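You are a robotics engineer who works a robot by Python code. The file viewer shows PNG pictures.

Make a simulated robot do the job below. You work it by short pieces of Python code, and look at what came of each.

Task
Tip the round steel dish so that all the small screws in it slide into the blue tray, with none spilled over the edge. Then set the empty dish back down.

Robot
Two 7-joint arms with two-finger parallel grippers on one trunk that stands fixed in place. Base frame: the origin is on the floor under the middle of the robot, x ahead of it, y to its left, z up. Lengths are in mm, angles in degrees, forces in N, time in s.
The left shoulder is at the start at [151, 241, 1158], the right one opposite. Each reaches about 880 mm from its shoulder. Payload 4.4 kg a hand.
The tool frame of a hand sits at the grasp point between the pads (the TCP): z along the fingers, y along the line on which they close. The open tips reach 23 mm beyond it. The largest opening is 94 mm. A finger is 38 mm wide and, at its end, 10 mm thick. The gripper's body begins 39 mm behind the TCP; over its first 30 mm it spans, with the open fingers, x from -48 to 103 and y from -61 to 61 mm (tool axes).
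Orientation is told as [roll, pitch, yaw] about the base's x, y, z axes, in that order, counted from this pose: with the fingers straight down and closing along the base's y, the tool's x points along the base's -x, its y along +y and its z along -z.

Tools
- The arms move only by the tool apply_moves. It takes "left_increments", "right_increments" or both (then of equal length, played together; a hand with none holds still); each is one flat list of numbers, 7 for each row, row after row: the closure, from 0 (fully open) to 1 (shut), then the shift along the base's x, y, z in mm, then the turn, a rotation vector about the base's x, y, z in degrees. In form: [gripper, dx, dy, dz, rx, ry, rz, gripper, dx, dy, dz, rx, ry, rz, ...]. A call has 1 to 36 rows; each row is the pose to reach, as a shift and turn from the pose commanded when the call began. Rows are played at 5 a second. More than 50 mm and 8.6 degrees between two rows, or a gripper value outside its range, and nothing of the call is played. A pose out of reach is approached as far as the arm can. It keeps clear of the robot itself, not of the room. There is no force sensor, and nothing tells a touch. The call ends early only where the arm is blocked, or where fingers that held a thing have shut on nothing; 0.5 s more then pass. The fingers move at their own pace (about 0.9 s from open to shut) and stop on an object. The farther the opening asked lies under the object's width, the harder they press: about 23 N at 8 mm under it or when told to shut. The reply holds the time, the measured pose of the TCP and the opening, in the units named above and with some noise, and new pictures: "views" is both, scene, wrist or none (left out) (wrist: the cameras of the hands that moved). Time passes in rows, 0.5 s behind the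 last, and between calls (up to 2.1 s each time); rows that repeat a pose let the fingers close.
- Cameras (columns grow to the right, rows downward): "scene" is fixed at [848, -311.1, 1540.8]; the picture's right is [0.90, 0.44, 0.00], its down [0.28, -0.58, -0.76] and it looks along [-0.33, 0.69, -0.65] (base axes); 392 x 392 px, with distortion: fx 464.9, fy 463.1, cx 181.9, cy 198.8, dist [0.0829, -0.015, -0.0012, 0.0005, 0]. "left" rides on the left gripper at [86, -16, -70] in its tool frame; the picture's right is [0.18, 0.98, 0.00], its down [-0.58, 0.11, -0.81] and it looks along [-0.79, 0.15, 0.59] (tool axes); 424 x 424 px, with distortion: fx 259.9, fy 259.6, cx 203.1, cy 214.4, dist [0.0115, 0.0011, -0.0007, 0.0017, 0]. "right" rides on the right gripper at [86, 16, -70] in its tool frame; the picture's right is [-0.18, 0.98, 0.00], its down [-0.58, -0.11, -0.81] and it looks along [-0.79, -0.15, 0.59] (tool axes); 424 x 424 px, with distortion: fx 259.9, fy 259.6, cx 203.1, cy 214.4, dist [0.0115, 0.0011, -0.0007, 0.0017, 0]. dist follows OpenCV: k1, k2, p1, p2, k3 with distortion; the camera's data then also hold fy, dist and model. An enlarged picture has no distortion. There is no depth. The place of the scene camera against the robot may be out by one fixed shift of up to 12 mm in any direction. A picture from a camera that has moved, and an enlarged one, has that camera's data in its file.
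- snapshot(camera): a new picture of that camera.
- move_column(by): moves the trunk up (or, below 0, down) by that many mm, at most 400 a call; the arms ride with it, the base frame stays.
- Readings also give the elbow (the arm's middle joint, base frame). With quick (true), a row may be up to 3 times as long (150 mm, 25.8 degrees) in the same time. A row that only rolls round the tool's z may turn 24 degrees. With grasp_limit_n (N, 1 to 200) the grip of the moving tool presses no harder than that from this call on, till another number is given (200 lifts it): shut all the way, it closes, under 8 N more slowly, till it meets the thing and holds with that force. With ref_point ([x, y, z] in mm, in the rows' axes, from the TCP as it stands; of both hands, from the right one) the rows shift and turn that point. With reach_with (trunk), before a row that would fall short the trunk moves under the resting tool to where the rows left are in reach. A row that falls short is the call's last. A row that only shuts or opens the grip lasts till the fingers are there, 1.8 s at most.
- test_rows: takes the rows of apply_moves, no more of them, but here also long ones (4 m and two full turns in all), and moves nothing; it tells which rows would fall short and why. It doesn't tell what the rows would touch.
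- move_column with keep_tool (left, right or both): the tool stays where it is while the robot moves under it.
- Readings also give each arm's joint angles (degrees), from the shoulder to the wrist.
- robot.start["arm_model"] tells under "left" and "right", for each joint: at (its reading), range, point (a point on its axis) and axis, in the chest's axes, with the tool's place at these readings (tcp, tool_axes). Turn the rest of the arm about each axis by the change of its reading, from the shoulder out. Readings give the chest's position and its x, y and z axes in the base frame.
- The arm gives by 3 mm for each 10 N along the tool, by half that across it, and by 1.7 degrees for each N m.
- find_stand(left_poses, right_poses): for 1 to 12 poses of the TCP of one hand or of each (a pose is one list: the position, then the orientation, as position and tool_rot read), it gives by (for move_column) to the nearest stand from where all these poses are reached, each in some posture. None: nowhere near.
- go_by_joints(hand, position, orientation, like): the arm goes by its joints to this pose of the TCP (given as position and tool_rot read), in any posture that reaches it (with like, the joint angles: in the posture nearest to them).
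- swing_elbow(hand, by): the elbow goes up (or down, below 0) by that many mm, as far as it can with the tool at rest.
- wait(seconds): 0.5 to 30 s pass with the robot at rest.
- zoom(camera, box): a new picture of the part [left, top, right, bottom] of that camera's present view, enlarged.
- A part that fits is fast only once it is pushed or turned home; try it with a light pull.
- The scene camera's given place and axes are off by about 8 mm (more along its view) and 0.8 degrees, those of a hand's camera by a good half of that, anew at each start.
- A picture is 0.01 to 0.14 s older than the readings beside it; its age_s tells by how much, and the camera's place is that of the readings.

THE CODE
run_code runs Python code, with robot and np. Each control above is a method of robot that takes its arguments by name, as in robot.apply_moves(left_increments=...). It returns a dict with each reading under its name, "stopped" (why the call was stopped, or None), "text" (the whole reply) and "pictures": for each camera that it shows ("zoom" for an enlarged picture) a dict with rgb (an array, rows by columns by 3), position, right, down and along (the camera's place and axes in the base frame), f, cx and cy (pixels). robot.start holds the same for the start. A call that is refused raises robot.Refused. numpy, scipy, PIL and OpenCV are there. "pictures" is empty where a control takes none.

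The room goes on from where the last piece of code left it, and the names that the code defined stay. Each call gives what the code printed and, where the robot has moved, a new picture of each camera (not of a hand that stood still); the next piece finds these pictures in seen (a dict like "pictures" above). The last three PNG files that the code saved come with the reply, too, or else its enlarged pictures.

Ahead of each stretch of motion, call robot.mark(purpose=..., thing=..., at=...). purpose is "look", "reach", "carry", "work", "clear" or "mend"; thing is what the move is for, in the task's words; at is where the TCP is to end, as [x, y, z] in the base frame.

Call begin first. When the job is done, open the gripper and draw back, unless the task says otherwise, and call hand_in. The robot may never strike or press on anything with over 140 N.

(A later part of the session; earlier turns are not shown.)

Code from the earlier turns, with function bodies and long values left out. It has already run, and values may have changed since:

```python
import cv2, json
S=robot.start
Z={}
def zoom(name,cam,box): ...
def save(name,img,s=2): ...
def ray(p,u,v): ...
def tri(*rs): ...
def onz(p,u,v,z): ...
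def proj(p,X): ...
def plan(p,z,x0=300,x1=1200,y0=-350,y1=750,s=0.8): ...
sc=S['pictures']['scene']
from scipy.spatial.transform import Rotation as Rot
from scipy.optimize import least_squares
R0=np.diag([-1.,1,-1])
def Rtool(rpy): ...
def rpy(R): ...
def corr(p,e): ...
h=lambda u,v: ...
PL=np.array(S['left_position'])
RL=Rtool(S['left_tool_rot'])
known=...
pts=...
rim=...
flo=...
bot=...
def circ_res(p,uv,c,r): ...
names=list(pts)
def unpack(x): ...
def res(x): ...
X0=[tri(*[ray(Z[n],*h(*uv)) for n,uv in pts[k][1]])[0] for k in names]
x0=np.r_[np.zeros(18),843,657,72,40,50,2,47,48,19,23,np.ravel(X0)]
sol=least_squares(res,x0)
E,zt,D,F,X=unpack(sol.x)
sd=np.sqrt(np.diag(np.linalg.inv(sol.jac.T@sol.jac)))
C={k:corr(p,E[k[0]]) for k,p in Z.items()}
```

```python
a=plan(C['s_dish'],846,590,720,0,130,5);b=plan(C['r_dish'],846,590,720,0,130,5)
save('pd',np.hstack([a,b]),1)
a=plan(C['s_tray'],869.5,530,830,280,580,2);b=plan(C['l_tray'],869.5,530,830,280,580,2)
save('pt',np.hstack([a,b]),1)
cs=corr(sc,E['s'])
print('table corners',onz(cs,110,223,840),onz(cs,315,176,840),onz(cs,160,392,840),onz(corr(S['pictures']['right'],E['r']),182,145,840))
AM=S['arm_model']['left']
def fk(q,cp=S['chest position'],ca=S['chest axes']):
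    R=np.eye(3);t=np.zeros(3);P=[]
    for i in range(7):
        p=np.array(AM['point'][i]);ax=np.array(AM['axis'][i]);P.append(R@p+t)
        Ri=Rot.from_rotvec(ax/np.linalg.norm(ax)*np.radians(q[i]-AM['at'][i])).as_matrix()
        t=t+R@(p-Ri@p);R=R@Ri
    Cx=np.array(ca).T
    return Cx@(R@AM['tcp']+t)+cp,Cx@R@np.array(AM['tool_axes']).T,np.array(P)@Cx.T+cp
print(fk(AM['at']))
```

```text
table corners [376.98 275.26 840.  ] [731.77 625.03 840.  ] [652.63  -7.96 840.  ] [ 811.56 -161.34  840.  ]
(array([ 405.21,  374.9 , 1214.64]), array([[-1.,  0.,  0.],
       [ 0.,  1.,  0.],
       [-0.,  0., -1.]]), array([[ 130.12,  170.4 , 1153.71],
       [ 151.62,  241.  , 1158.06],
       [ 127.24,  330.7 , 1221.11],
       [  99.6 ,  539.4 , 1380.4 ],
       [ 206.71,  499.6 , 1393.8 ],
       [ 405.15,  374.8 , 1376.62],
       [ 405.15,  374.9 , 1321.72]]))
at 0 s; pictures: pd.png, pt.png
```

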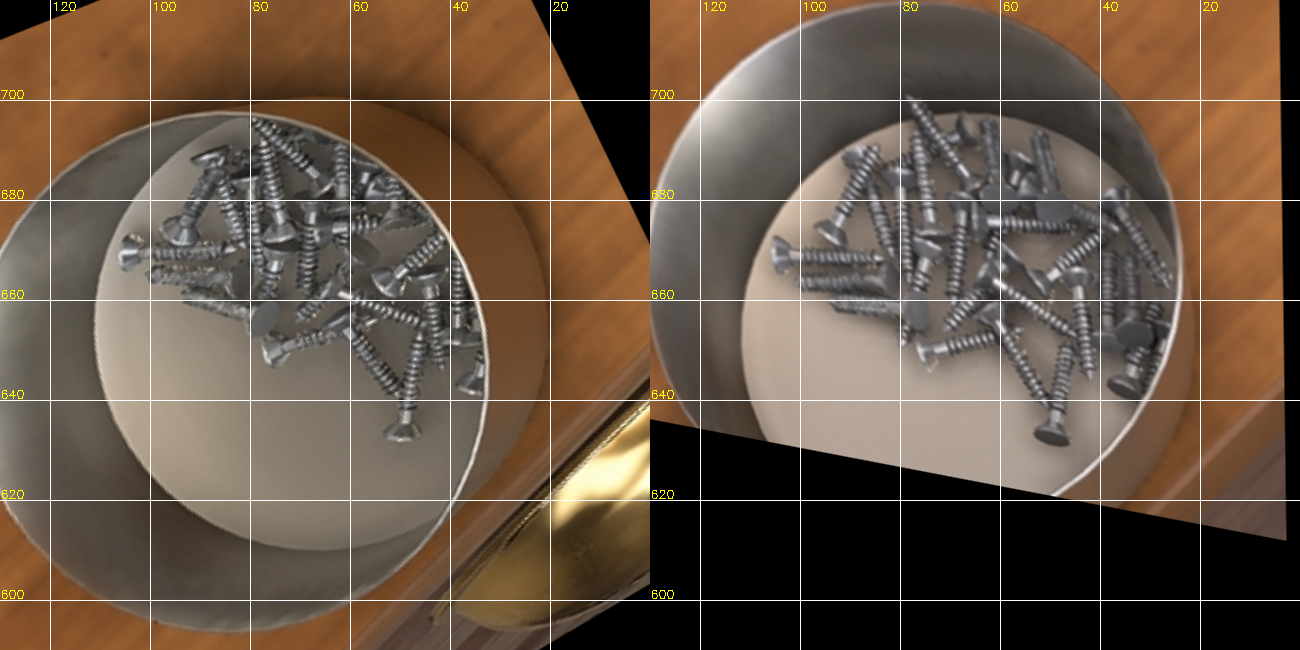

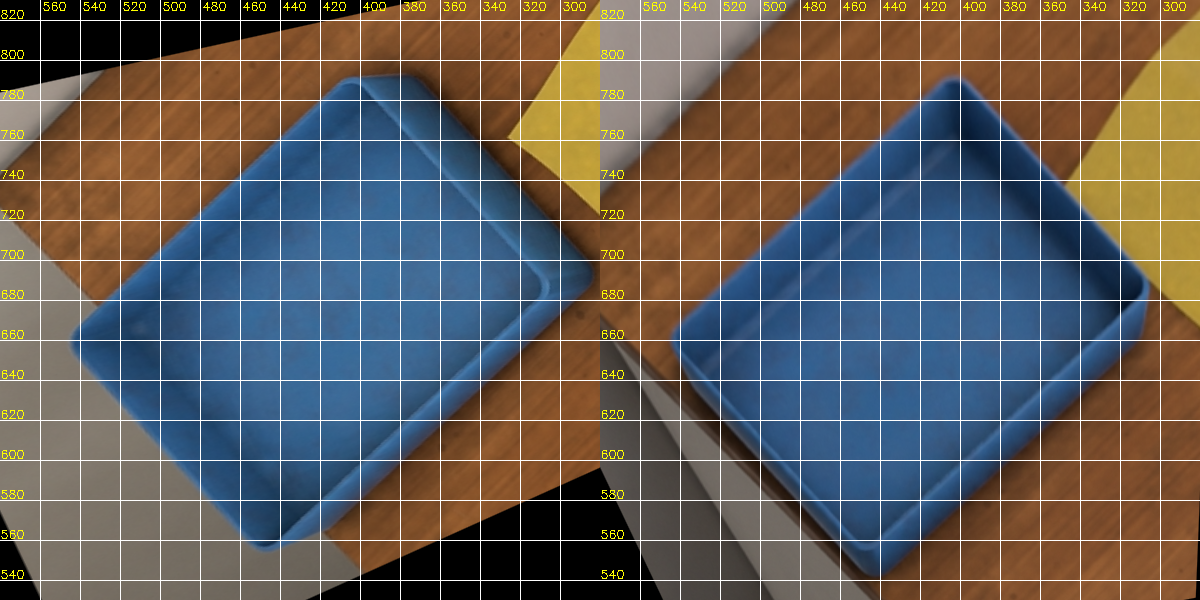

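```python
from scipy.spatial.transform import Slerp
ez=np.array([0,0,1.])
def az(a): return np.array([np.cos(np.radians(a)),np.sin(np.radians(a)),0])
def rv(v): return Rot.from_rotvec(np.radians(v)).as_matrix()
def grasp(c,ga=155,al=27,be=8.5,Rr=49.6,low=27):
    g=az(ga);t=az(ga+90);a=np.radians(al);b=np.radians(be)
    w=np.cos(b)*ez+np.sin(b)*g;n=np.cos(b)*g-np.sin(b)*ez
    z=-(np.cos(a)*w+np.sin(a)*t);x=np.cos(a)*t-np.sin(a)*w
    Dd=low-18.65*np.sin(a);um=low*np.tan(a)/2
    return c+Rr*g+t*(23*np.sin(a)-um)+w*(23*np.cos(a)-Dd)-3.5*n,np.c_[x,np.cross(z,x),z]
GA=155
c0=np.array([654.2,68.1,874.9]);Pg,Rg=grasp(c0,GA);print(Pg,rpy(Rg))
TC=np.array([674,426,840.]);TA=133
def pour(phi,lip,pa=TA):
    lip0=c0+49.6*az(GA-90)
    Q=rv(az(pa+90)*phi)@rv(ez*(pa-(GA-90)))
    return lip+Q@(Pg-lip0),Q@Rg
cmd=[np.array(S['left_position']),Rtool([0,0,0])]
def rows(L):
    out=[]
    for P,R,g in L: out+=[float(g),*map(float,P-cmd[0]),*map(float,np.degrees(Rot.from_matrix(R@cmd[1].T).as_rotvec()))]
    return out
L=[(Pg+[0,0,50],Rg,.66),(Pg,Rg,.66),(Pg+[0,0,50],Rg,1)]
for phi,zz in [(0,925),(45,925),(90,890),(115,890),(130,910),(145,950)]:
    P,R=pour(phi,TC-20*az(TA)+ez*(zz-840));L.append((P,R,1));print(phi,P,rpy(R),'wrist',P-162*R[:,2])
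print(robot.test_rows(left_increments=rows(L))['text'])
```

```text
[610.62  84.49 877.36] [ -9.52 -26.68  69.31]
0 [689.94 340.83 927.46] [ -9.52 -26.68 137.31] wrist [ 724.5   272.49 1070.21]
45 [678.14 353.49 964.33] [ -6.32  18.21 137.05] wrist [ 629.16  374.73 1117.28]
90 [652.01 381.51 943.16] [  0.   63.  141.5] wrist [ 539.05  471.36 1016.71]
115 [636.84 397.77 937.14] [  58.     85.78 -161.36] wrist [511.8  500.57 943.47]
130 [629.1  406.08 949.15] [156.51  76.21 -63.35] wrist [506.67 506.08 913.72]
145 [623.02 412.59 978.48] [165.3   61.51 -55.09] wrist [510.49 501.98 903.73]
every row is in reach
at 0 s; pictures: scene
```

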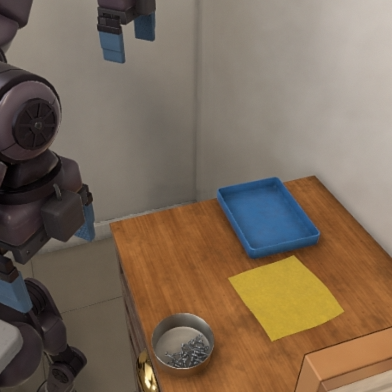

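```python
sm=lambda s:s*s*(3-2*s)
def slerp(A,B,s): return rv(np.degrees(Rot.from_matrix(B@A.T).as_rotvec())*s)@A
def line(A,B,n): return [(A[0]+(B[0]-A[0])*s,slerp(A[1],B[1],s),A[2]+(B[2]-A[2])*s) for s in sm(np.arange(1,n+1)/n)]
def go(L,**k):
    global last
    last=robot.apply_moves(left_increments=rows(L),**k)
    cmd[0],cmd[1]=L[-1][0].copy(),L[-1][1].copy()
    print(last['text']);print('stopped',last['stopped'],'aim',cmd[0],rpy(cmd[1]))
    return last
Ppre=Pg+48*ez+6*az(GA)
robot.mark(purpose='reach',thing='round steel dish',at=[float(v) for v in Pg])
go(line((cmd[0],cmd[1],0),(Ppre,Rg,.66),16))
zoom('l_pre','left',[60,0,360,300]);save('l_pre',Z['l_pre'])
zoom('s_pre','scene',[90,240,240,390]);save('s_pre',Z['s_pre'])
```

```text
time_s: 4.2
left_position: [539.5, 180.9, 1020.2]
left_tool_rot: [-2.7, -19.5, 45.4]
left_width: 51.1
left_joint angles: [-66.4, 146.6, 87.2, 124.2, -100.0, 82.5, -53.1]
left_elbow: [401.5, 467.4, 1269.9]
left hand out of reach, approached as far as the arm can: row 10 (row 10: joint 1, 2 at its end (1 is at the shoulder); short by 5.0 mm and 1.0 degrees)
right_position: [574.1, -75.7, 1183.6]
right_tool_rot: [0.0, 0.0, 0.0]
right_width: 94.1
right_joint angles: [105.7, 52.8, -53.4, 107.3, -76.2, 108.1, -98.7]
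right_elbow: [494.9, -392.9, 1232.7]
left joints allow a turn about the tool's z of: [120.0, -220.0]
trunk travel left (down, up): [-168.0, 221.0]
chest position: [111.2, -0.4, 1160.0]
chest axes: [[0.9509, 0.0, -0.3095], [0.0, 1.0, 0.0], [0.3095, 0.0, 0.9509]]
stopped None aim [605.18  87.03 925.36] [ -9.52 -26.68  69.31]
l_pre {'position': array([ 475.8,   97.1, 1058.4]), 'right': array([-0.81,  0.58, -0.1 ]), 'down': array([0.09, 0.3 , 0.95]), 'along': array([ 0.58,  0.76, -0.3 ]), 'f': 369.2, 'cx': 202.9, 'cy': 302.0, 'age_s': 0.026} (424, 424, 3)
s_pre {'position': array([ 848. , -311.1, 1540.8]), 'right': array([0.9 , 0.44, 0.  ]), 'down': array([ 0.28, -0.58, -0.76]), 'along': array([-0.33,  0.69, -0.65]), 'f': 1218.0, 'cx': 240.0, 'cy': -106.6, 'age_s': 0.078} (392, 392, 3)
at 4 s; pictures: scene, left, l_pre.png, s_pre.png
```

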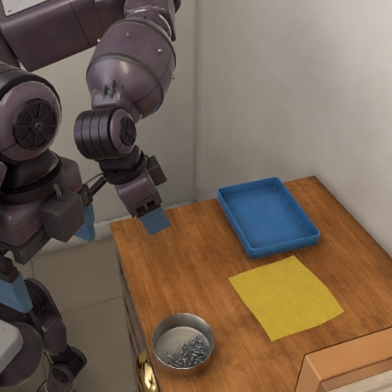

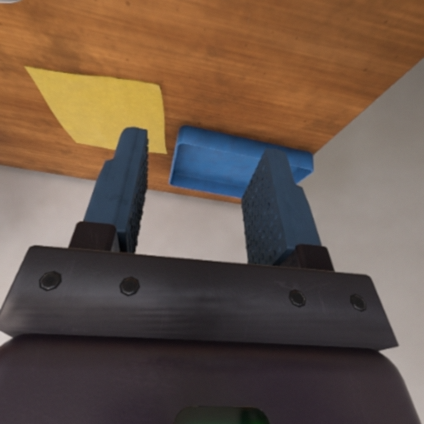

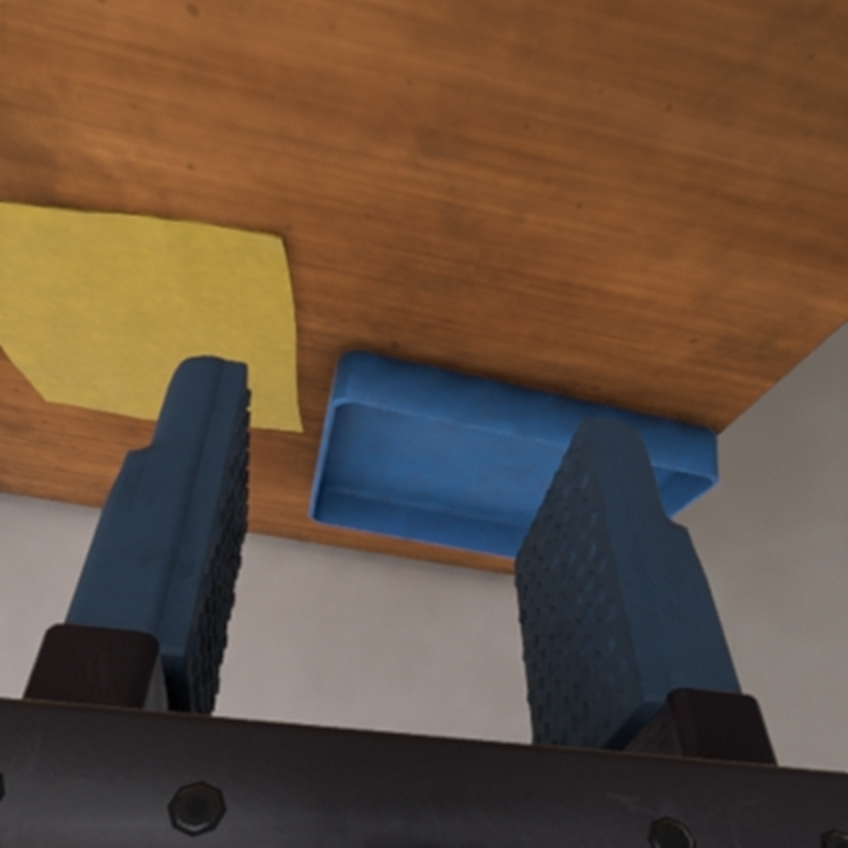

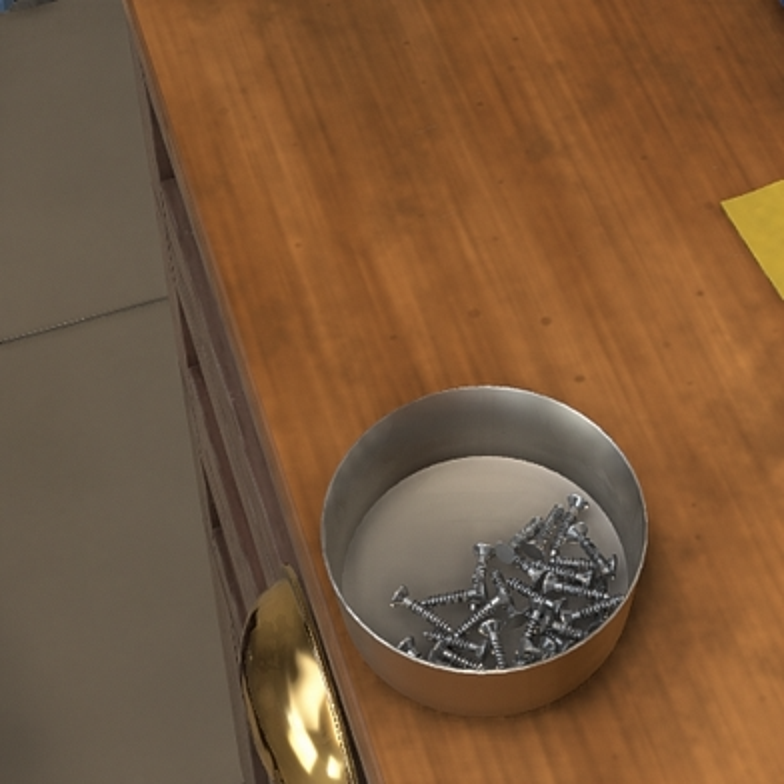

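```python
cmd[0]=np.array(last['left_position']);cmd[1]=Rtool(last['left_tool_rot'])
mid=dict(last)
qn=np.array(last['left_joint angles']);print(fk(qn)[0],rpy(fk(qn)[1]),fk(qn)[2][3])
lo,hi=np.array(AM['range']).T
def ik(P,R,q0,w=0.01,extra=None):
    def f(q):
        p,r,J=fk(q)
        e=[p-P,3*np.degrees(Rot.from_matrix(r@R.T).as_rotvec()),w*(q-q0)]
        if extra: e.append(np.atleast_1d(extra(q,J)))
        return np.concatenate(e)
    s=least_squares(f,np.clip(q0,lo+.5,hi-.5),bounds=(lo,hi),max_nfev=60)
    return s.x,np.linalg.norm(s.fun[:6])
rng=np.random.default_rng(0)
def allik(P,R,n=30):
    o=[]
    for i in range(n):
        q,e=ik(P,R,rng.uniform(lo,hi))
        if e<.5:o.append(np.r_[q,fk(q)[2][3]])
    o=np.array(o);return o[np.argsort(o[:,-1])]
np.set_printoptions(precision=1)
print('pre');print(allik(Ppre,Rg))
print('pour');print(allik(*pour(130,TC-20*az(TA)+ez*70)))
print(robot.test_rows(left_increments=rows(line((cmd[0],cmd[1],.46),(Ppre,Rg,.66),8)))['text'])
```

```text
[ 541.06  180.93 1019.76] [ -2.71 -19.42  45.37] [ 399.23  467.04 1266.93]
pre
[[  44.9  -20.7   -2.5  109.4  130.7  115.  -120.4  289.6   76.9  849.2]
 [  44.9  -20.7   -2.5  109.4  130.7  115.  -120.4  289.6   76.9  849.2]
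 [  44.8  -23.    -0.7  109.4  -51.6 -113.1   57.8  284.    64.6  853.6]
 [  44.8  -23.    -0.8  109.4  128.4  113.1 -122.1  284.1   64.6  853.7]
 [  78.5   39.7  -61.7  111.    48.6 -115.   143.9  484.9  367.9 1035.7]
 [  78.5   39.7  -61.7  111.    48.6 -115.   143.9  484.9  367.9 1035.7]
 [  78.5   39.7  -61.7  111.    48.6 -115.   143.9  484.9  367.9 1035.8]
 [  78.6   39.7  -61.8  111.  -131.3  115.   -36.   485.   367.8 1035.9]
 [  78.6   39.7  -61.8  111.  -131.3  115.   -36.   485.   367.8 1035.9]
 [  80.1   40.4  -63.7  111.  -129.8  113.6  -34.7  488.1  369.2 1045.6]
 [ 114.6   43.7 -105.5  111.2 -106.7   81.9  -17.9  516.4  328.2 1240.4]
 [ 135.4   32.3 -131.7  110.6   86.4  -57.1  166.7  495.4  231.9 1343.7]
 [ 144.4   21.9 -144.2  110.2  -84.3   42.1  -13.6  468.   158.8 1378.2]]
pour
[[  27.8   12.5   40.7  100.4   97.9  -68.3  117.3  231.5  328.6  798.4]
 [  53.2   -4.1   75.6  101.2 -106.7  101.5  -65.2  356.3  200.9  845.4]
 [  15.9   35.2   17.8   99.8  127.   -42.4  104.5  168.8  461.3  847.8]
 [  15.    38.    15.4   99.7  -48.3   40.1  -78.5  165.5  475.2  857.9]
 [  14.8   38.9   14.6   99.7  133.3  -39.3  100.4  164.5  479.8  861.4]
 [  59.8   -5.3   84.   101.3   67.7 -108.2  112.4  384.4  184.3  868.6]
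 [  13.8   43.    11.1   99.7  141.1  -36.2   95.   161.5  498.9  877.7]
 [  67.1   -5.5   93.2  101.3   61.1 -115.   108.8  413.6  172.   897.5]
 [  12.7   50.3    4.9   99.6  157.2  -32.1   82.9  160.4  529.4  909.5]
 [  12.9   62.5   -6.5   99.6    9.    30.6 -122.2  170.2  570.4  969.6]
 [  17.1   74.1  -20.8   99.8   37.2   35.7 -144.   193.3  595.7 1032.9]
 [  32.9   86.1  -48.3  100.7 -119.7  -47.3   20.6  236.   604.3 1107.7]
 [  58.1   90.6  -81.8  101.3 -108.9  -57.5   14.7  275.4  595.8 1156.6]
 [  67.1   90.7  -93.2  101.4 -106.4  -60.6   13.6  287.8  591.  1169.5]
 [  85.7   88.9 -117.3  101.  -101.   -67.7   11.7  316.8  577.  1195.6]
 [  98.1   85.3 -134.5  100.6  -96.3  -74.1   10.7  343.4  560.6 1215.2]
 [ 105.9   80.8 -147.   100.2  -91.7  -80.3   10.3  368.8  541.9 1230.4]]
left hand would fall short: row 1, 2, 3, 4, 5, 6, 7, 8 (row 1: joint 1, 2 at its end (1 is at the shoulder); short by 6.0 mm and 1.0 degrees; another posture of the arm reaches the last pose; with reach_with the robot looks for a place from which the rows are in reach)
at 4 s; pictures: scene
```

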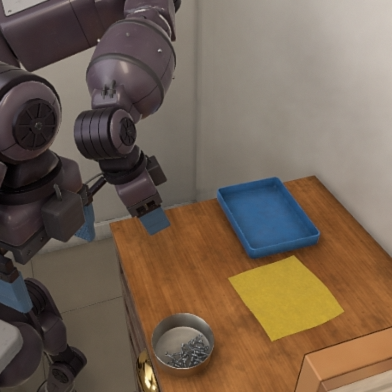

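```python
for zel in (1120,1200):
    qt,e=ik(Ppre,Rg,np.array([100,44,-90,111,-115,92,-24.]),extra=lambda q,J:(J[3][2]-zel)*.2);print(qt,e)
    for s in np.linspace(0,1,11):
        p,r,J=fk(qn+(qt-qn)*s);print(round(s,1),p,rpy(r),'elbow',J[3],'wrist',J[5])
# nearest TCP to the straight line while joint 2 passes 107
A=cmd[0].copy();B=Ppre
def dseg(p):
    t=np.clip((p-A)@(B-A)/((B-A)@(B-A)),0,1);return np.linalg.norm(p-A-t*(B-A))
s=least_squares(lambda q:np.r_[dseg(fk(q)[0]),30*(q[1]-107.2),.1*(q-(qn+qt)/2)],(qn+qt)/2,bounds=(lo,hi));print(s.x,s.fun[0],fk(s.x)[0])
```

```text
[  92.5   44.5  -78.8  111.3 -119.7  102.6  -26.7] 0.00043446576546270915
0.0 [ 541.1  180.9 1019.8] [ -2.7 -19.4  45.4] elbow [ 399.2  467.  1266.9] wrist [ 497.7  148.  1172.3]
0.1 [ 567.8  289.9 1064.8] [ -5.1 -30.9  61. ] elbow [ 341.4  503.5 1315.1] wrist [ 514.9  224.5 1203.2]
0.2 [ 564.5  393.2 1100.5] [-11.8 -35.4  79.8] elbow [ 277.   541.1 1327.3] wrist [ 515.6  308.6 1229.7]
0.3 [ 543.1  475.4 1104.9] [-17.3 -33.   96.4] elbow [ 222.2  575.8 1303.3] wrist [ 504.8  386.2 1234.6]
0.4 [ 524.4  521.7 1072.6] [-17.9 -26.6 106.8] elbow [ 191.7  602.  1250.5] wrist [ 496.6  441.1 1210.3]
0.5 [ 524.6  521.6 1016.4] [-14.7 -19.3 110.6] elbow [ 194.5  613.9 1182.8] wrist [ 504.3  458.5 1164.2]
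0.6 [546.1 473.4 958.5] [-10.2 -13.2 108.7] elbow [ 232.   606.3 1117.4] wrist [ 530.7  429.7 1113.7]
0.7 [577.3 386.1 918.5] [ -6.6  -9.6 102.2] elbow [ 296.8  576.4 1070.5] wrist [ 564.8  355.9 1077.2]
0.8 [601.9 278.2 903.8] [-5.4 -9.8 92.2] elbow [ 375.3  524.3 1053.7] wrist [ 587.8  250.  1062.6]
0.9 [610.  172.1 909.2] [ -6.6 -15.3  80.5] elbow [ 450.5  453.2 1071.4] wrist [ 584.6  133.2 1064.3]
1.0 [605.2  87.  925.4] [ -9.5 -26.7  69.3] elbow [ 506.3  369.1 1120. ] wrist [ 554.7   29.3 1068. ]
[ 106.9   45.1  -96.2  111.3 -110.9   89.4  -20.4] 0.00023981669294620553
0.0 [ 541.1  180.9 1019.8] [ -2.7 -19.4  45.4] elbow [ 399.2  467.  1266.9] wrist [ 497.7  148.  1172.3]
0.1 [ 567.2  289.6 1063.5] [ -5.6 -30.   61.7] elbow [ 340.2  502.5 1318.7] wrist [ 515.1  225.9 1203. ]
0.2 [ 564.   392.2 1096.8] [-12.7 -33.   81.1] elbow [ 274.5  540.2 1331.3] wrist [ 515.6  312.4 1229.1]
0.3 [ 544.6  470.4 1096.3] [-17.9 -28.7  97.5] elbow [ 220.7  575.5 1305.3] wrist [ 504.9  390.5 1231.5]
0.4 [ 531.1  507.7 1058.7] [-17.9 -20.5 107. ] elbow [ 195.1  601.7 1250.3] wrist [ 499.3  441.5 1203.1]
0.5 [ 538.1  493.6 1000.7] [-14.1 -11.9 110. ] elbow [ 206.6  612.  1183.3] wrist [ 512.   449.6 1154.4]
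0.6 [563.2 429.9 947. ] [ -9.4  -5.2 107.3] elbow [ 254.3  601.  1124.3] wrist [ 542.2  408.1 1106.1]
0.7 [590.3 332.2 914.6] [ -6.   -2.1 100. ] elbow [ 327.1  566.2 1090.5] wrist [ 574.6  323.3 1075.6]
0.8 [604.5 226.1 905.1] [-5.1 -4.  89.6] elbow [ 407.6  508.9 1092.5] wrist [ 589.9  214.7 1066.1]
0.9 [604.6 138.5 910.2] [ -6.4 -12.2  78.4] elbow [ 476.   433.8 1131.4] wrist [ 579.8  108.8 1067.5]
1.0 [605.2  87.  925.4] [ -9.5 -26.7  69.3] elbow [ 516.  348. 1200.] wrist [ 554.7   29.3 1068. ]
[ 78.8 106.9 -79.4 143.3 -33.   -3.4 -34.9] 65.59596937221798 [ 503.6  228.4 1047.6]
at 4 s; pictures: none, as the robot has not moved
```

```python
Pm=np.array([585,120,970.])
qt,e=ik(Pm,Rg,np.array([100,44,-90,111,-115,92,-24.]),extra=lambda q,J:(J[3][2]-1170)*.2);print(qt,e)
robot.mark(purpose='reach',thing='round steel dish',at=[float(v) for v in Pg])
try:
    last=robot.go_by_joints(hand='left',position=[float(v) for v in Pm],orientation=[float(v) for v in rpy(Rg)],like=[float(v) for v in qt]);print(last['text'])
    cmd[0]=Pm.copy();cmd[1]=Rg.copy()
except robot.Refused as ex: print('refused',ex)
```

```text
[  98.2   52.2  -80.6  119.4 -113.2  101.8  -24.7] 0.0004814125750271142
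time_s: 12.3
left_position: [583.8, 119.2, 969.1]
left_tool_rot: [-9.3, -26.6, 69.2]
left_width: 51.1
left_joint angles: [97.5, 52.1, -79.9, 119.3, -113.3, 102.2, -25.0]
left_elbow: [495.4, 404.1, 1168.4]
right_position: [574.3, -75.8, 1183.5]
right_tool_rot: [0.0, 0.0, 0.0]
right_width: 94.1
right_joint angles: [105.6, 52.7, -53.1, 107.3, -76.3, 108.3, -98.6]
right_elbow: [496.0, -396.2, 1225.5]
trunk travel left (down, up): [-168.0, 221.0]
chest position: [111.4, -0.4, 1159.9]
chest axes: [[0.9508, 0.0, -0.3098], [0.0, 1.0, 0.0], [0.3098, 0.0, 0.9508]]
at 12 s; pictures: scene, left
```

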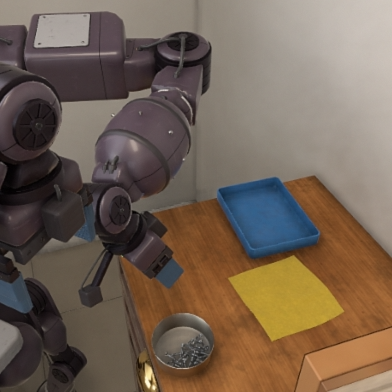

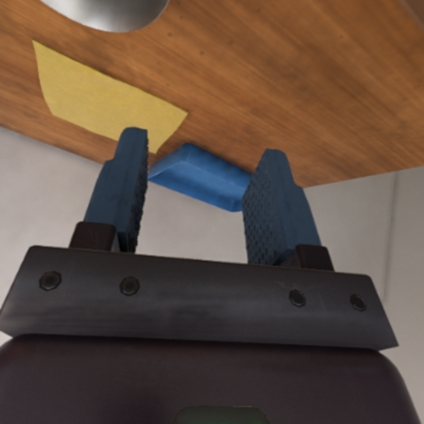

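```python
def circle(c,r,R=np.eye(3),n=48): return np.array([c+R@(r*az(a)) for a in np.arange(n)*360/n])
def overlay(name,p,Xs,s=2):
    im=cv2.resize(np.asarray(p['rgb'],np.uint8),None,fx=s,fy=s,interpolation=cv2.INTER_CUBIC)
    for u,v in proj(p,Xs):
        if abs(u)<5000 and abs(v)<5000: cv2.circle(im,(int(round((u+.5)*s-.5)),int(round((v+.5)*s-.5))),2,(255,0,0),-1)
    save(name,im,1)
def tips(r):
    P=np.array(r['left_position']);R=Rtool(r['left_tool_rot']);w=r['left_width']/2
    return np.array([P+R@[a*18.65,b*w,23] for a in (1,-1) for b in (1,-1)])
m2=dict(last)
zoom('l_m','left',[20,0,220,200]);zoom('s_m','scene',[70,215,235,380])
Xs=np.r_[circle(c0,49.6),tips(last),X]
overlay('l_m',corr(Z['l_m'],E['l']),Xs);overlay('s_m',corr(Z['s_m'],E['s']),Xs)
def bez(Ps,s):
    Ps=[np.array(p,float) for p in Ps]
    while len(Ps)>1: Ps=[a+(b-a)*s for a,b in zip(Ps,Ps[1:])]
    return Ps[0]
Ld=[(bez([Pm,Pg+60*ez+9*az(GA),Pg+40*ez+6*az(GA),Pg],s),Rg,.66) for s in sm(np.arange(1,10)/9)]
print(robot.test_rows(left_increments=rows(Ld))['text'])
```

```text
l_m {'position': array([549.3,  15.5, 995.6]), 'right': array([-0.9,  0.3, -0.2]), 'down': array([-0.2,  0.2,  1. ]), 'along': array([ 0.3,  0.9, -0.2]), 'f': 552.2, 'cx': 388.0, 'cy': 452.8, 'age_s': 0.026} (424, 424, 3)
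s_m {'position': array([ 848. , -311.1, 1540.8]), 'right': array([0.9, 0.4, 0. ]), 'down': array([ 0.3, -0.6, -0.8]), 'along': array([-0.3,  0.7, -0.6]), 'f': 1108.0, 'cx': 265.5, 'cy': -37.9, 'age_s': 0.045} (392, 392, 3)
every row is in reach
at 12 s; pictures: scene, l_m.png, s_m.png
```

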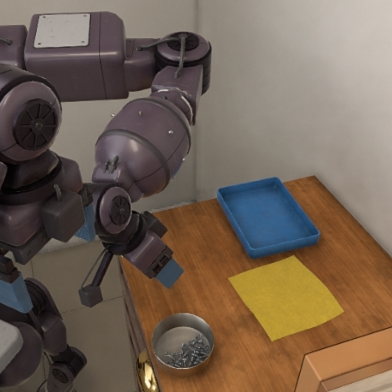

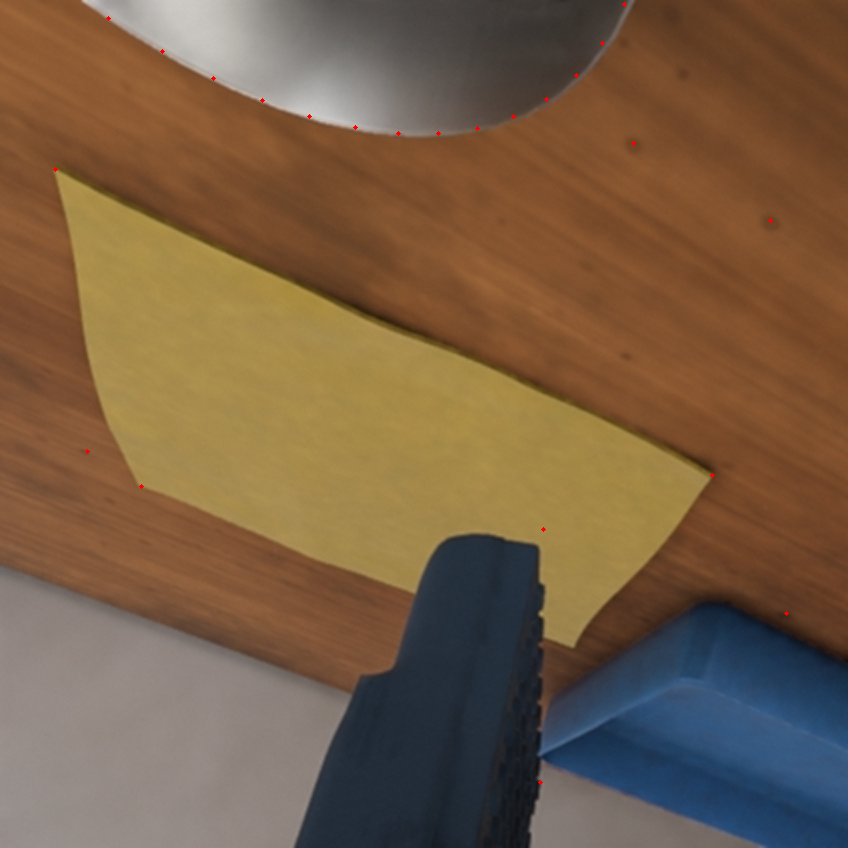

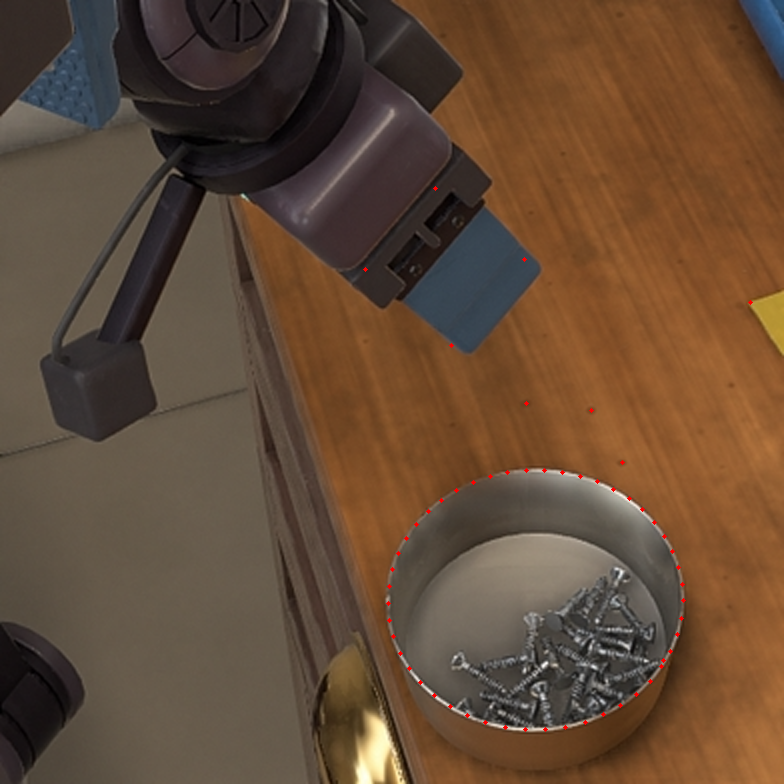

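```python
cmd[0]=np.array([584.2,119.5,969.3])
robot.mark(purpose='reach',thing='round steel dish',at=[float(v) for v in Pg])
go(Ld)
def zq(name,cam,box): Z[name]=robot.zoom(camera=cam,box=box)['pictures']['zoom'];return corr(Z[name],E[cam[0]])
Xs=np.r_[circle(c0,49.6),tips(last)]
overlay('l_g',zq('l_g','left',[0,20,300,320]),Xs);overlay('s_g',zq('s_g','scene',[110,272,230,392]),Xs)
```

```text
time_s: 14.5
left_position: [611.4, 85.3, 879.6]
left_tool_rot: [-9.6, -26.7, 69.2]
left_width: 32.1
left_joint angles: [94.8, 42.5, -88.4, 107.2, -120.3, 94.1, -24.1]
left_elbow: [510.7, 357.0, 1124.8]
right_position: [573.9, -75.8, 1184.0]
right_tool_rot: [0.0, -0.1, 0.0]
right_width: 94.1
right_joint angles: [105.5, 52.7, -53.2, 107.3, -76.4, 108.3, -98.7]
right_elbow: [495.4, -394.1, 1230.8]
left joints allow a turn about the tool's z of: [160.0, -210.0]
trunk travel left (down, up): [-168.0, 221.0]
chest position: [110.7, -0.5, 1160.4]
chest axes: [[0.9514, 0.0, -0.308], [0.0, 1.0, 0.0001], [0.308, 0.0, 0.9514]]
stopped None aim [610.6  84.5 877.4] [ -9.5 -26.7  69.3]
at 14 s; pictures: scene, left, l_g.png, s_g.png
```

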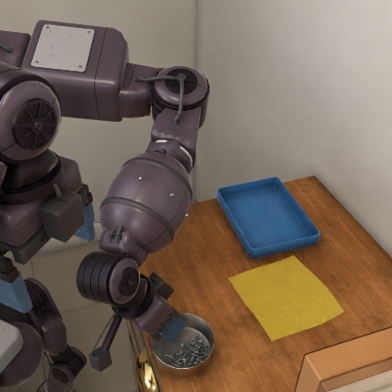

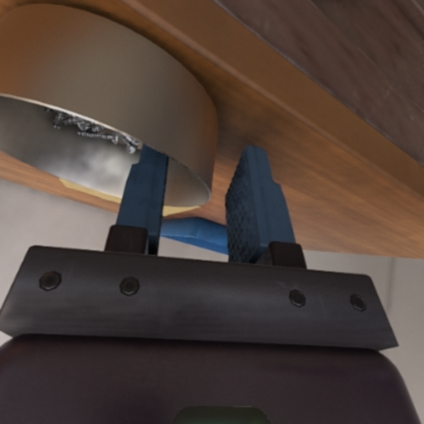

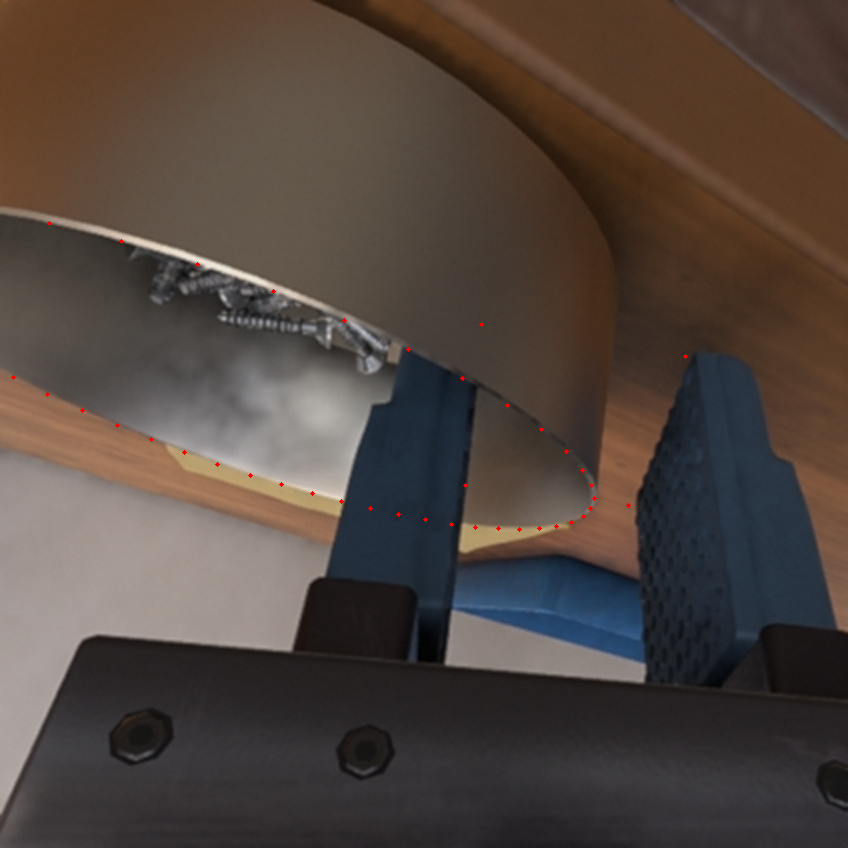

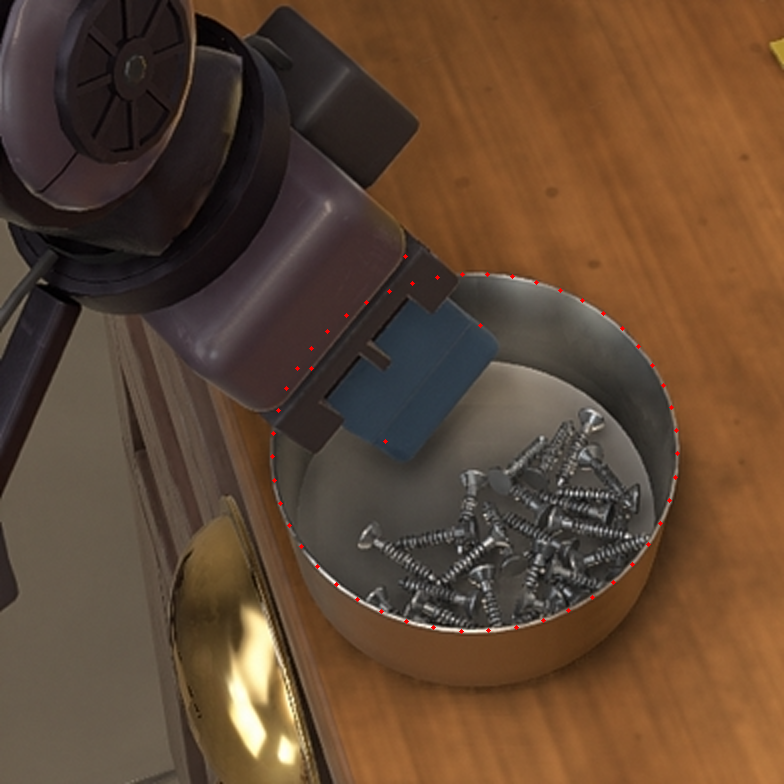

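```python
cmd[0]=Pg+np.array([.8,.6,1.2])
robot.mark(purpose='reach',thing='round steel dish',at=[float(v) for v in Pg])
go([(Pg,Rg,.8),(Pg,Rg,1),(Pg,Rg,1)])
gr=dict(last)
Xs=np.r_[circle(c0,49.8),tips(last)]
overlay('l_g',zq('l_g2','left',[0,20,300,320]),Xs);overlay('s_g',zq('s_g2','scene',[110,272,230,392]),Xs)
```

```text
time_s: 16.0
left_position: [610.7, 84.4, 878.0]
left_tool_rot: [-9.5, -26.9, 69.1]
left_width: 9.4
left_joint angles: [94.7, 42.4, -88.5, 107.2, -120.4, 94.2, -23.9]
left_elbow: [510.8, 352.6, 1123.5]
right_position: [573.8, -75.8, 1184.1]
right_tool_rot: [0.0, -0.1, 0.0]
right_width: 94.1
right_joint angles: [105.5, 52.7, -53.2, 107.3, -76.4, 108.3, -98.7]
right_elbow: [495.4, -394.1, 1230.8]
left joints allow a turn about the tool's z of: [160.0, -210.0]
trunk travel left (down, up): [-168.0, 221.0]
chest position: [109.3, 0.4, 1160.3]
chest axes: [[0.9515, 0.0, -0.3077], [0.0, 1.0, 0.0], [0.3077, 0.0, 0.9515]]
stopped None aim [610.6  84.5 877.4] [ -9.5 -26.7  69.3]
at 16 s; pictures: scene, left, l_g.png, s_g.png
```

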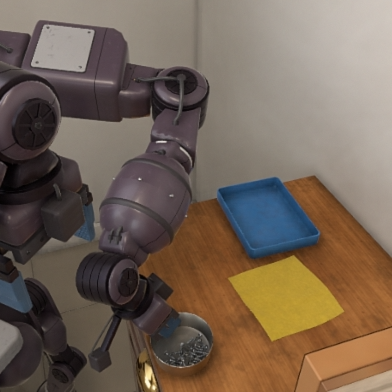

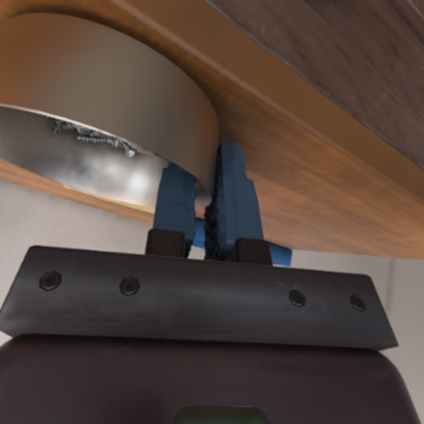

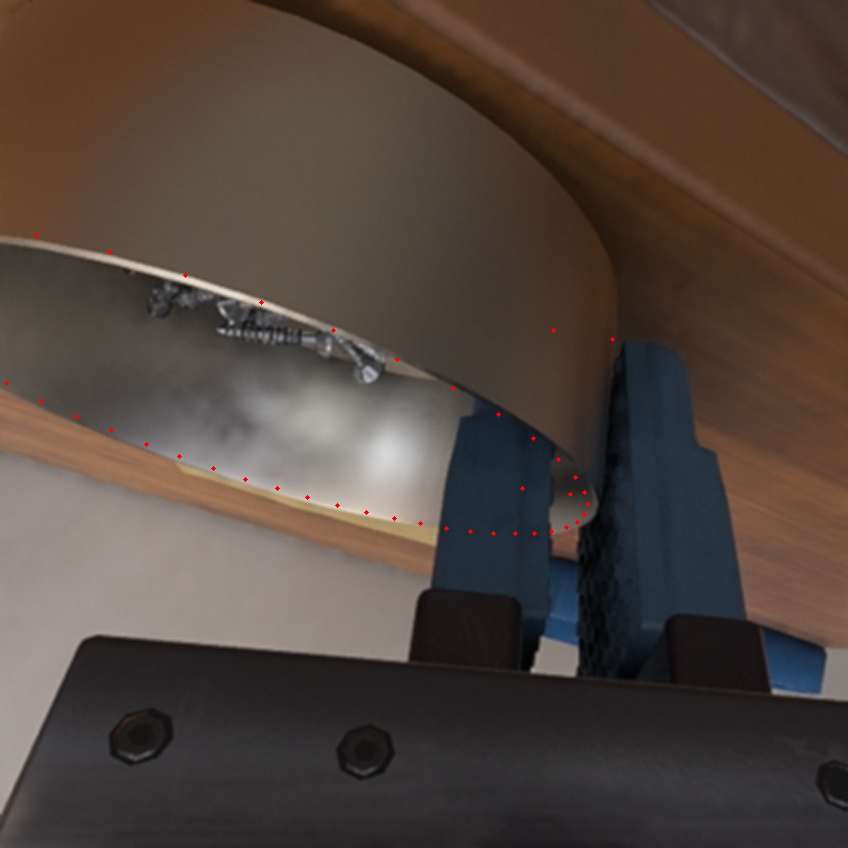

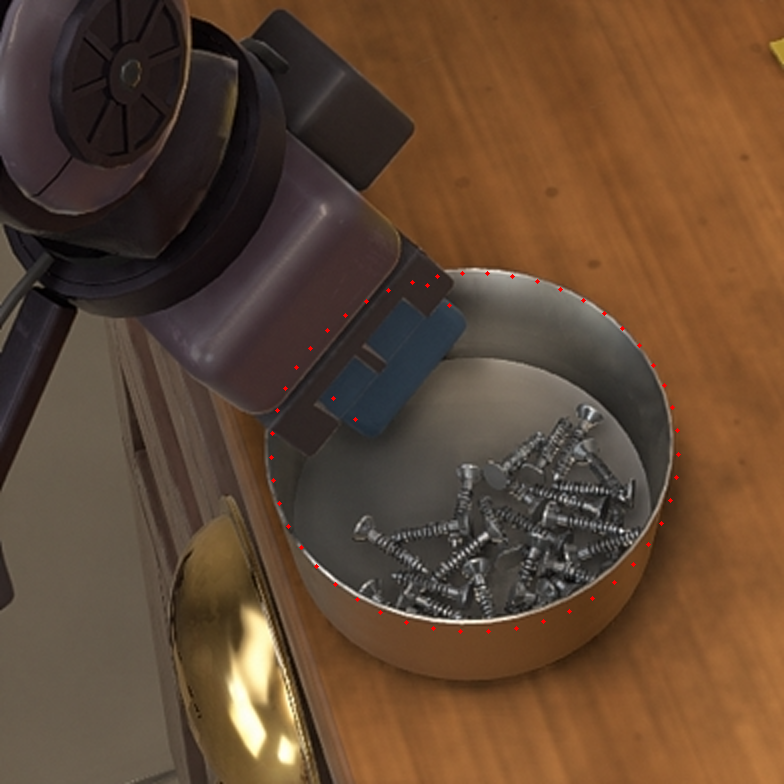

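```python
lip0=c0+49.6*az(GA-90)
dishW=np.r_[circle(c0,50.2),circle(c0-35*ez,45.5),circle(c0-35*ez,30),circle(c0-35*ez,15),circle(c0-17*ez,48)]
dishT=(dishW-Pg)@Rg
handT=np.array([[-48,y,z] for y in(-45,0,45) for z in np.arange(-39,-215,-5)]+[[103,y,z] for y in(-35,0) for z in(-50,-70,-90)])
def clear(P,R,T):
    W=P+T@R.T;s=(W-TC)@az(TA);l=(W-TC)@az(TA+90)
    dw=np.maximum(abs(s)-98,abs(l)-73.5)
    wall=np.hypot(np.maximum(abs(dw)-2,0),np.maximum(W[:,2]-869.5,0)).min()
    return round(wall,1),round((W[s<125,2]-843).min(),1)
lipA=TC-25*az(TA)+ez*45
def carry(n=24,phi1=60):
    L=[]
    for i in range(1,n+1):
        u=i/n;s=sm(min(u/.85,1))
        xy=lip0+(lipA-lip0)*sm(np.clip((u-.08)/.62,0,1))
        z=lip0[2]+52*sm(min(u/.28,1))+(lipA[2]-lip0[2]-52)*sm(np.clip((u-.55)/.45,0,1))
        phi=phi1*sm(np.clip((u-.45)/.55,0,1));pa=GA-90+(TA-GA+90)*sm(np.clip((u-.08)/.7,0,1))
        L.append((*pour(phi,np.r_[xy[:2],z],pa),1))
    return L
Lc=carry()
for P,R,g in Lc: print(P,clear(P,R,dishT),clear(P,R,handT))
def lipz(phi): return np.interp(phi,[60,80,100,108,115,125,135,145],[885,868,866,870,880,900,924,950])
Lp=[(*pour(f,np.r_[lipA[:2],lipz(f)]),1) for f in np.arange(66,133,6)]
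for P,R,g in Lp: print('p',P,clear(P,R,dishT),clear(P,R,handT))
print(robot.test_rows(left_increments=rows(Lc+Lp))['text'])
```

```text
[610.6  84.5 880.5] (np.float64(135.3), np.float64(0.0)) (np.float64(182.5), np.float64(35.3))
[610.6  84.5 888.4] (np.float64(136.0), np.float64(8.0)) (np.float64(185.8), np.float64(43.2))
[611.3  88.  899.2] (np.float64(134.3), np.float64(18.7)) (np.float64(188.0), np.float64(54.0))
[613.   97.  910.7] (np.float64(127.5), np.float64(30.2)) (np.float64(187.0), np.float64(65.5))
[615.7 110.5 920.9] (np.float64(116.3), np.float64(40.4)) (np.float64(183.0), np.float64(75.7))
[619.5 127.9 927.7] (np.float64(101.6), np.float64(47.2)) (np.float64(175.4), np.float64(82.5))
[624.4 148.4 929.4] (np.float64(83.8), np.float64(48.9)) (np.float64(163.5), np.float64(84.2))
[630.3 171.3 929.4] (np.float64(64.9), np.float64(48.9)) (np.float64(150.4), np.float64(84.2))
[637.1 195.7 929.4] (np.float64(46.4), np.float64(48.9)) (np.float64(138.6), np.float64(84.2))
[644.6 220.9 929.4] (np.float64(30.0), np.float64(48.9)) (np.float64(129.4), np.float64(84.2))
[652.5 246.  929.4] (np.float64(22.4), np.float64(48.9)) (np.float64(123.9), np.float64(84.3))
[660.6 270.2 930.7] (np.float64(22.6), np.float64(49.0)) (np.float64(122.3), np.float64(88.3))
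[668.4 292.5 933.5] (np.float64(23.9), np.float64(49.3)) (np.float64(119.2), np.float64(97.2))
[675.3 312.  936.9] (np.float64(27.0), np.float64(49.3)) (np.float64(118.8), np.float64(109.4))
[680.9 327.6 939.4] (np.float64(31.6), np.float64(47.9)) (np.float64(116.3), np.float64(122.6))
[684.7 338.1 940.9] (np.float64(35.4), np.float64(45.6)) (np.float64(111.8), np.float64(135.2))
[686.3 342.4 941.5] (np.float64(37.3), np.float64(42.8)) (np.float64(107.0), np.float64(130.8))
[685.8 344.9 941.3] (np.float64(37.7), np.float64(39.8)) (np.float64(101.3), np.float64(125.0))
[683.5 347.7 940.2] (np.float64(37.2), np.float64(36.8)) (np.float64(94.7), np.float64(118.2))
[680.7 350.8 938.4] (np.float64(36.3), np.float64(34.1)) (np.float64(87.7), np.float64(110.9))
[678.  353.6 936.4] (np.float64(35.4), np.float64(31.7)) (np.float64(80.9), np.float64(103.8))
[675.8 356.  934.4] (np.float64(34.8), np.float64(29.8)) (np.float64(75.2), np.float64(97.9))
[674.3 357.6 932.9] (np.float64(34.4), np.float64(28.5)) (np.float64(71.3), np.float64(93.7))
[673.8 358.2 932.3] (np.float64(34.2), np.float64(28.1)) (np.float64(69.9), np.float64(92.2))
p [670.3 361.9 929.5] (np.float64(34.1), np.float64(26.4)) (np.float64(61.9), np.float64(83.6))
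p [666.7 365.7 926.1] (np.float64(34.2), np.float64(24.9)) (np.float64(52.8), np.float64(74.5))
p [663.  369.7 922.2] (np.float64(34.5), np.float64(23.5)) (np.float64(43.2), np.float64(64.9))
p [659.2 373.8 920.7] (np.float64(35.4), np.float64(24.1)) (np.float64(36.2), np.float64(58.0))
p [655.4 377.8 920.2] (np.float64(35.4), np.float64(23.4)) (np.float64(30.6), np.float64(52.1))
p [651.6 381.9 919. ] (np.float64(35.0), np.float64(22.9)) (np.float64(25.1), np.float64(44.5))
p [647.9 385.9 918.5] (np.float64(35.2), np.float64(23.5)) (np.float64(21.1), np.float64(38.0))
p [644.3 389.8 919.8] (np.float64(36.5), np.float64(26.5)) (np.float64(15.2), np.float64(33.6))
p [640.8 393.5 926.1] (np.float64(41.4), np.float64(35.1)) (np.float64(11.1), np.float64(34.8))
p [637.5 397.  934.8] (np.float64(48.5), np.float64(46.5)) (np.float64(9.7), np.float64(35.0))
p [634.4 400.4 944. ] (np.float64(57.2), np.float64(59.0)) (np.float64(8.9), np.float64(31.9))
p [631.6 403.4 954.7] (np.float64(68.0), np.float64(73.4)) (np.float64(9.4), np.float64(29.7))
every row is in reach
at 16 s; pictures: scene
```

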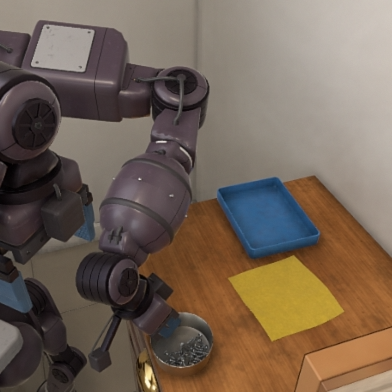

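```python
robot.mark(purpose='carry',thing='round steel dish',at=[float(v) for v in Lc[-1][0]])
P1=Pg+np.array([6,30,50.])
go([(bez([Pg,Pg+35*ez,P1],s),Rg,1) for s in sm(np.arange(1,7)/6)])
def dish_now(r):
    P=np.array(r['left_position']);R=Rtool(r['left_tool_rot']);return P+dishT[:48]@R.T
Xs=dish_now(last)
overlay('l_g',zq('l_g3','left',[0,20,300,320]),Xs);overlay('s_g',zq('s_g3','scene',[120,240,240,360]),Xs)
```

```text
time_s: 17.8
left_position: [616.3, 115.4, 926.8]
left_tool_rot: [-9.5, -26.7, 69.2]
left_width: 9.4
left_joint angles: [97.6, 48.9, -85.8, 111.6, -116.6, 95.6, -27.1]
left_elbow: [502.3, 388.0, 1158.4]
right_position: [573.9, -75.7, 1184.0]
right_tool_rot: [0.0, 0.0, 0.0]
right_width: 94.1
right_joint angles: [105.5, 52.7, -53.2, 107.3, -76.4, 108.3, -98.7]
right_elbow: [495.4, -394.1, 1230.8]
left joints allow a turn about the tool's z of: [150.0, -210.0]
trunk travel left (down, up): [-168.0, 221.0]
chest position: [109.5, 0.4, 1160.2]
chest axes: [[0.9514, 0.0, -0.3081], [0.0, 1.0, 0.0], [0.3081, 0.0, 0.9514]]
stopped None aim [616.6 114.5 927.4] [ -9.5 -26.7  69.3]
at 18 s; pictures: scene, left, l_g.png, s_g.png
```

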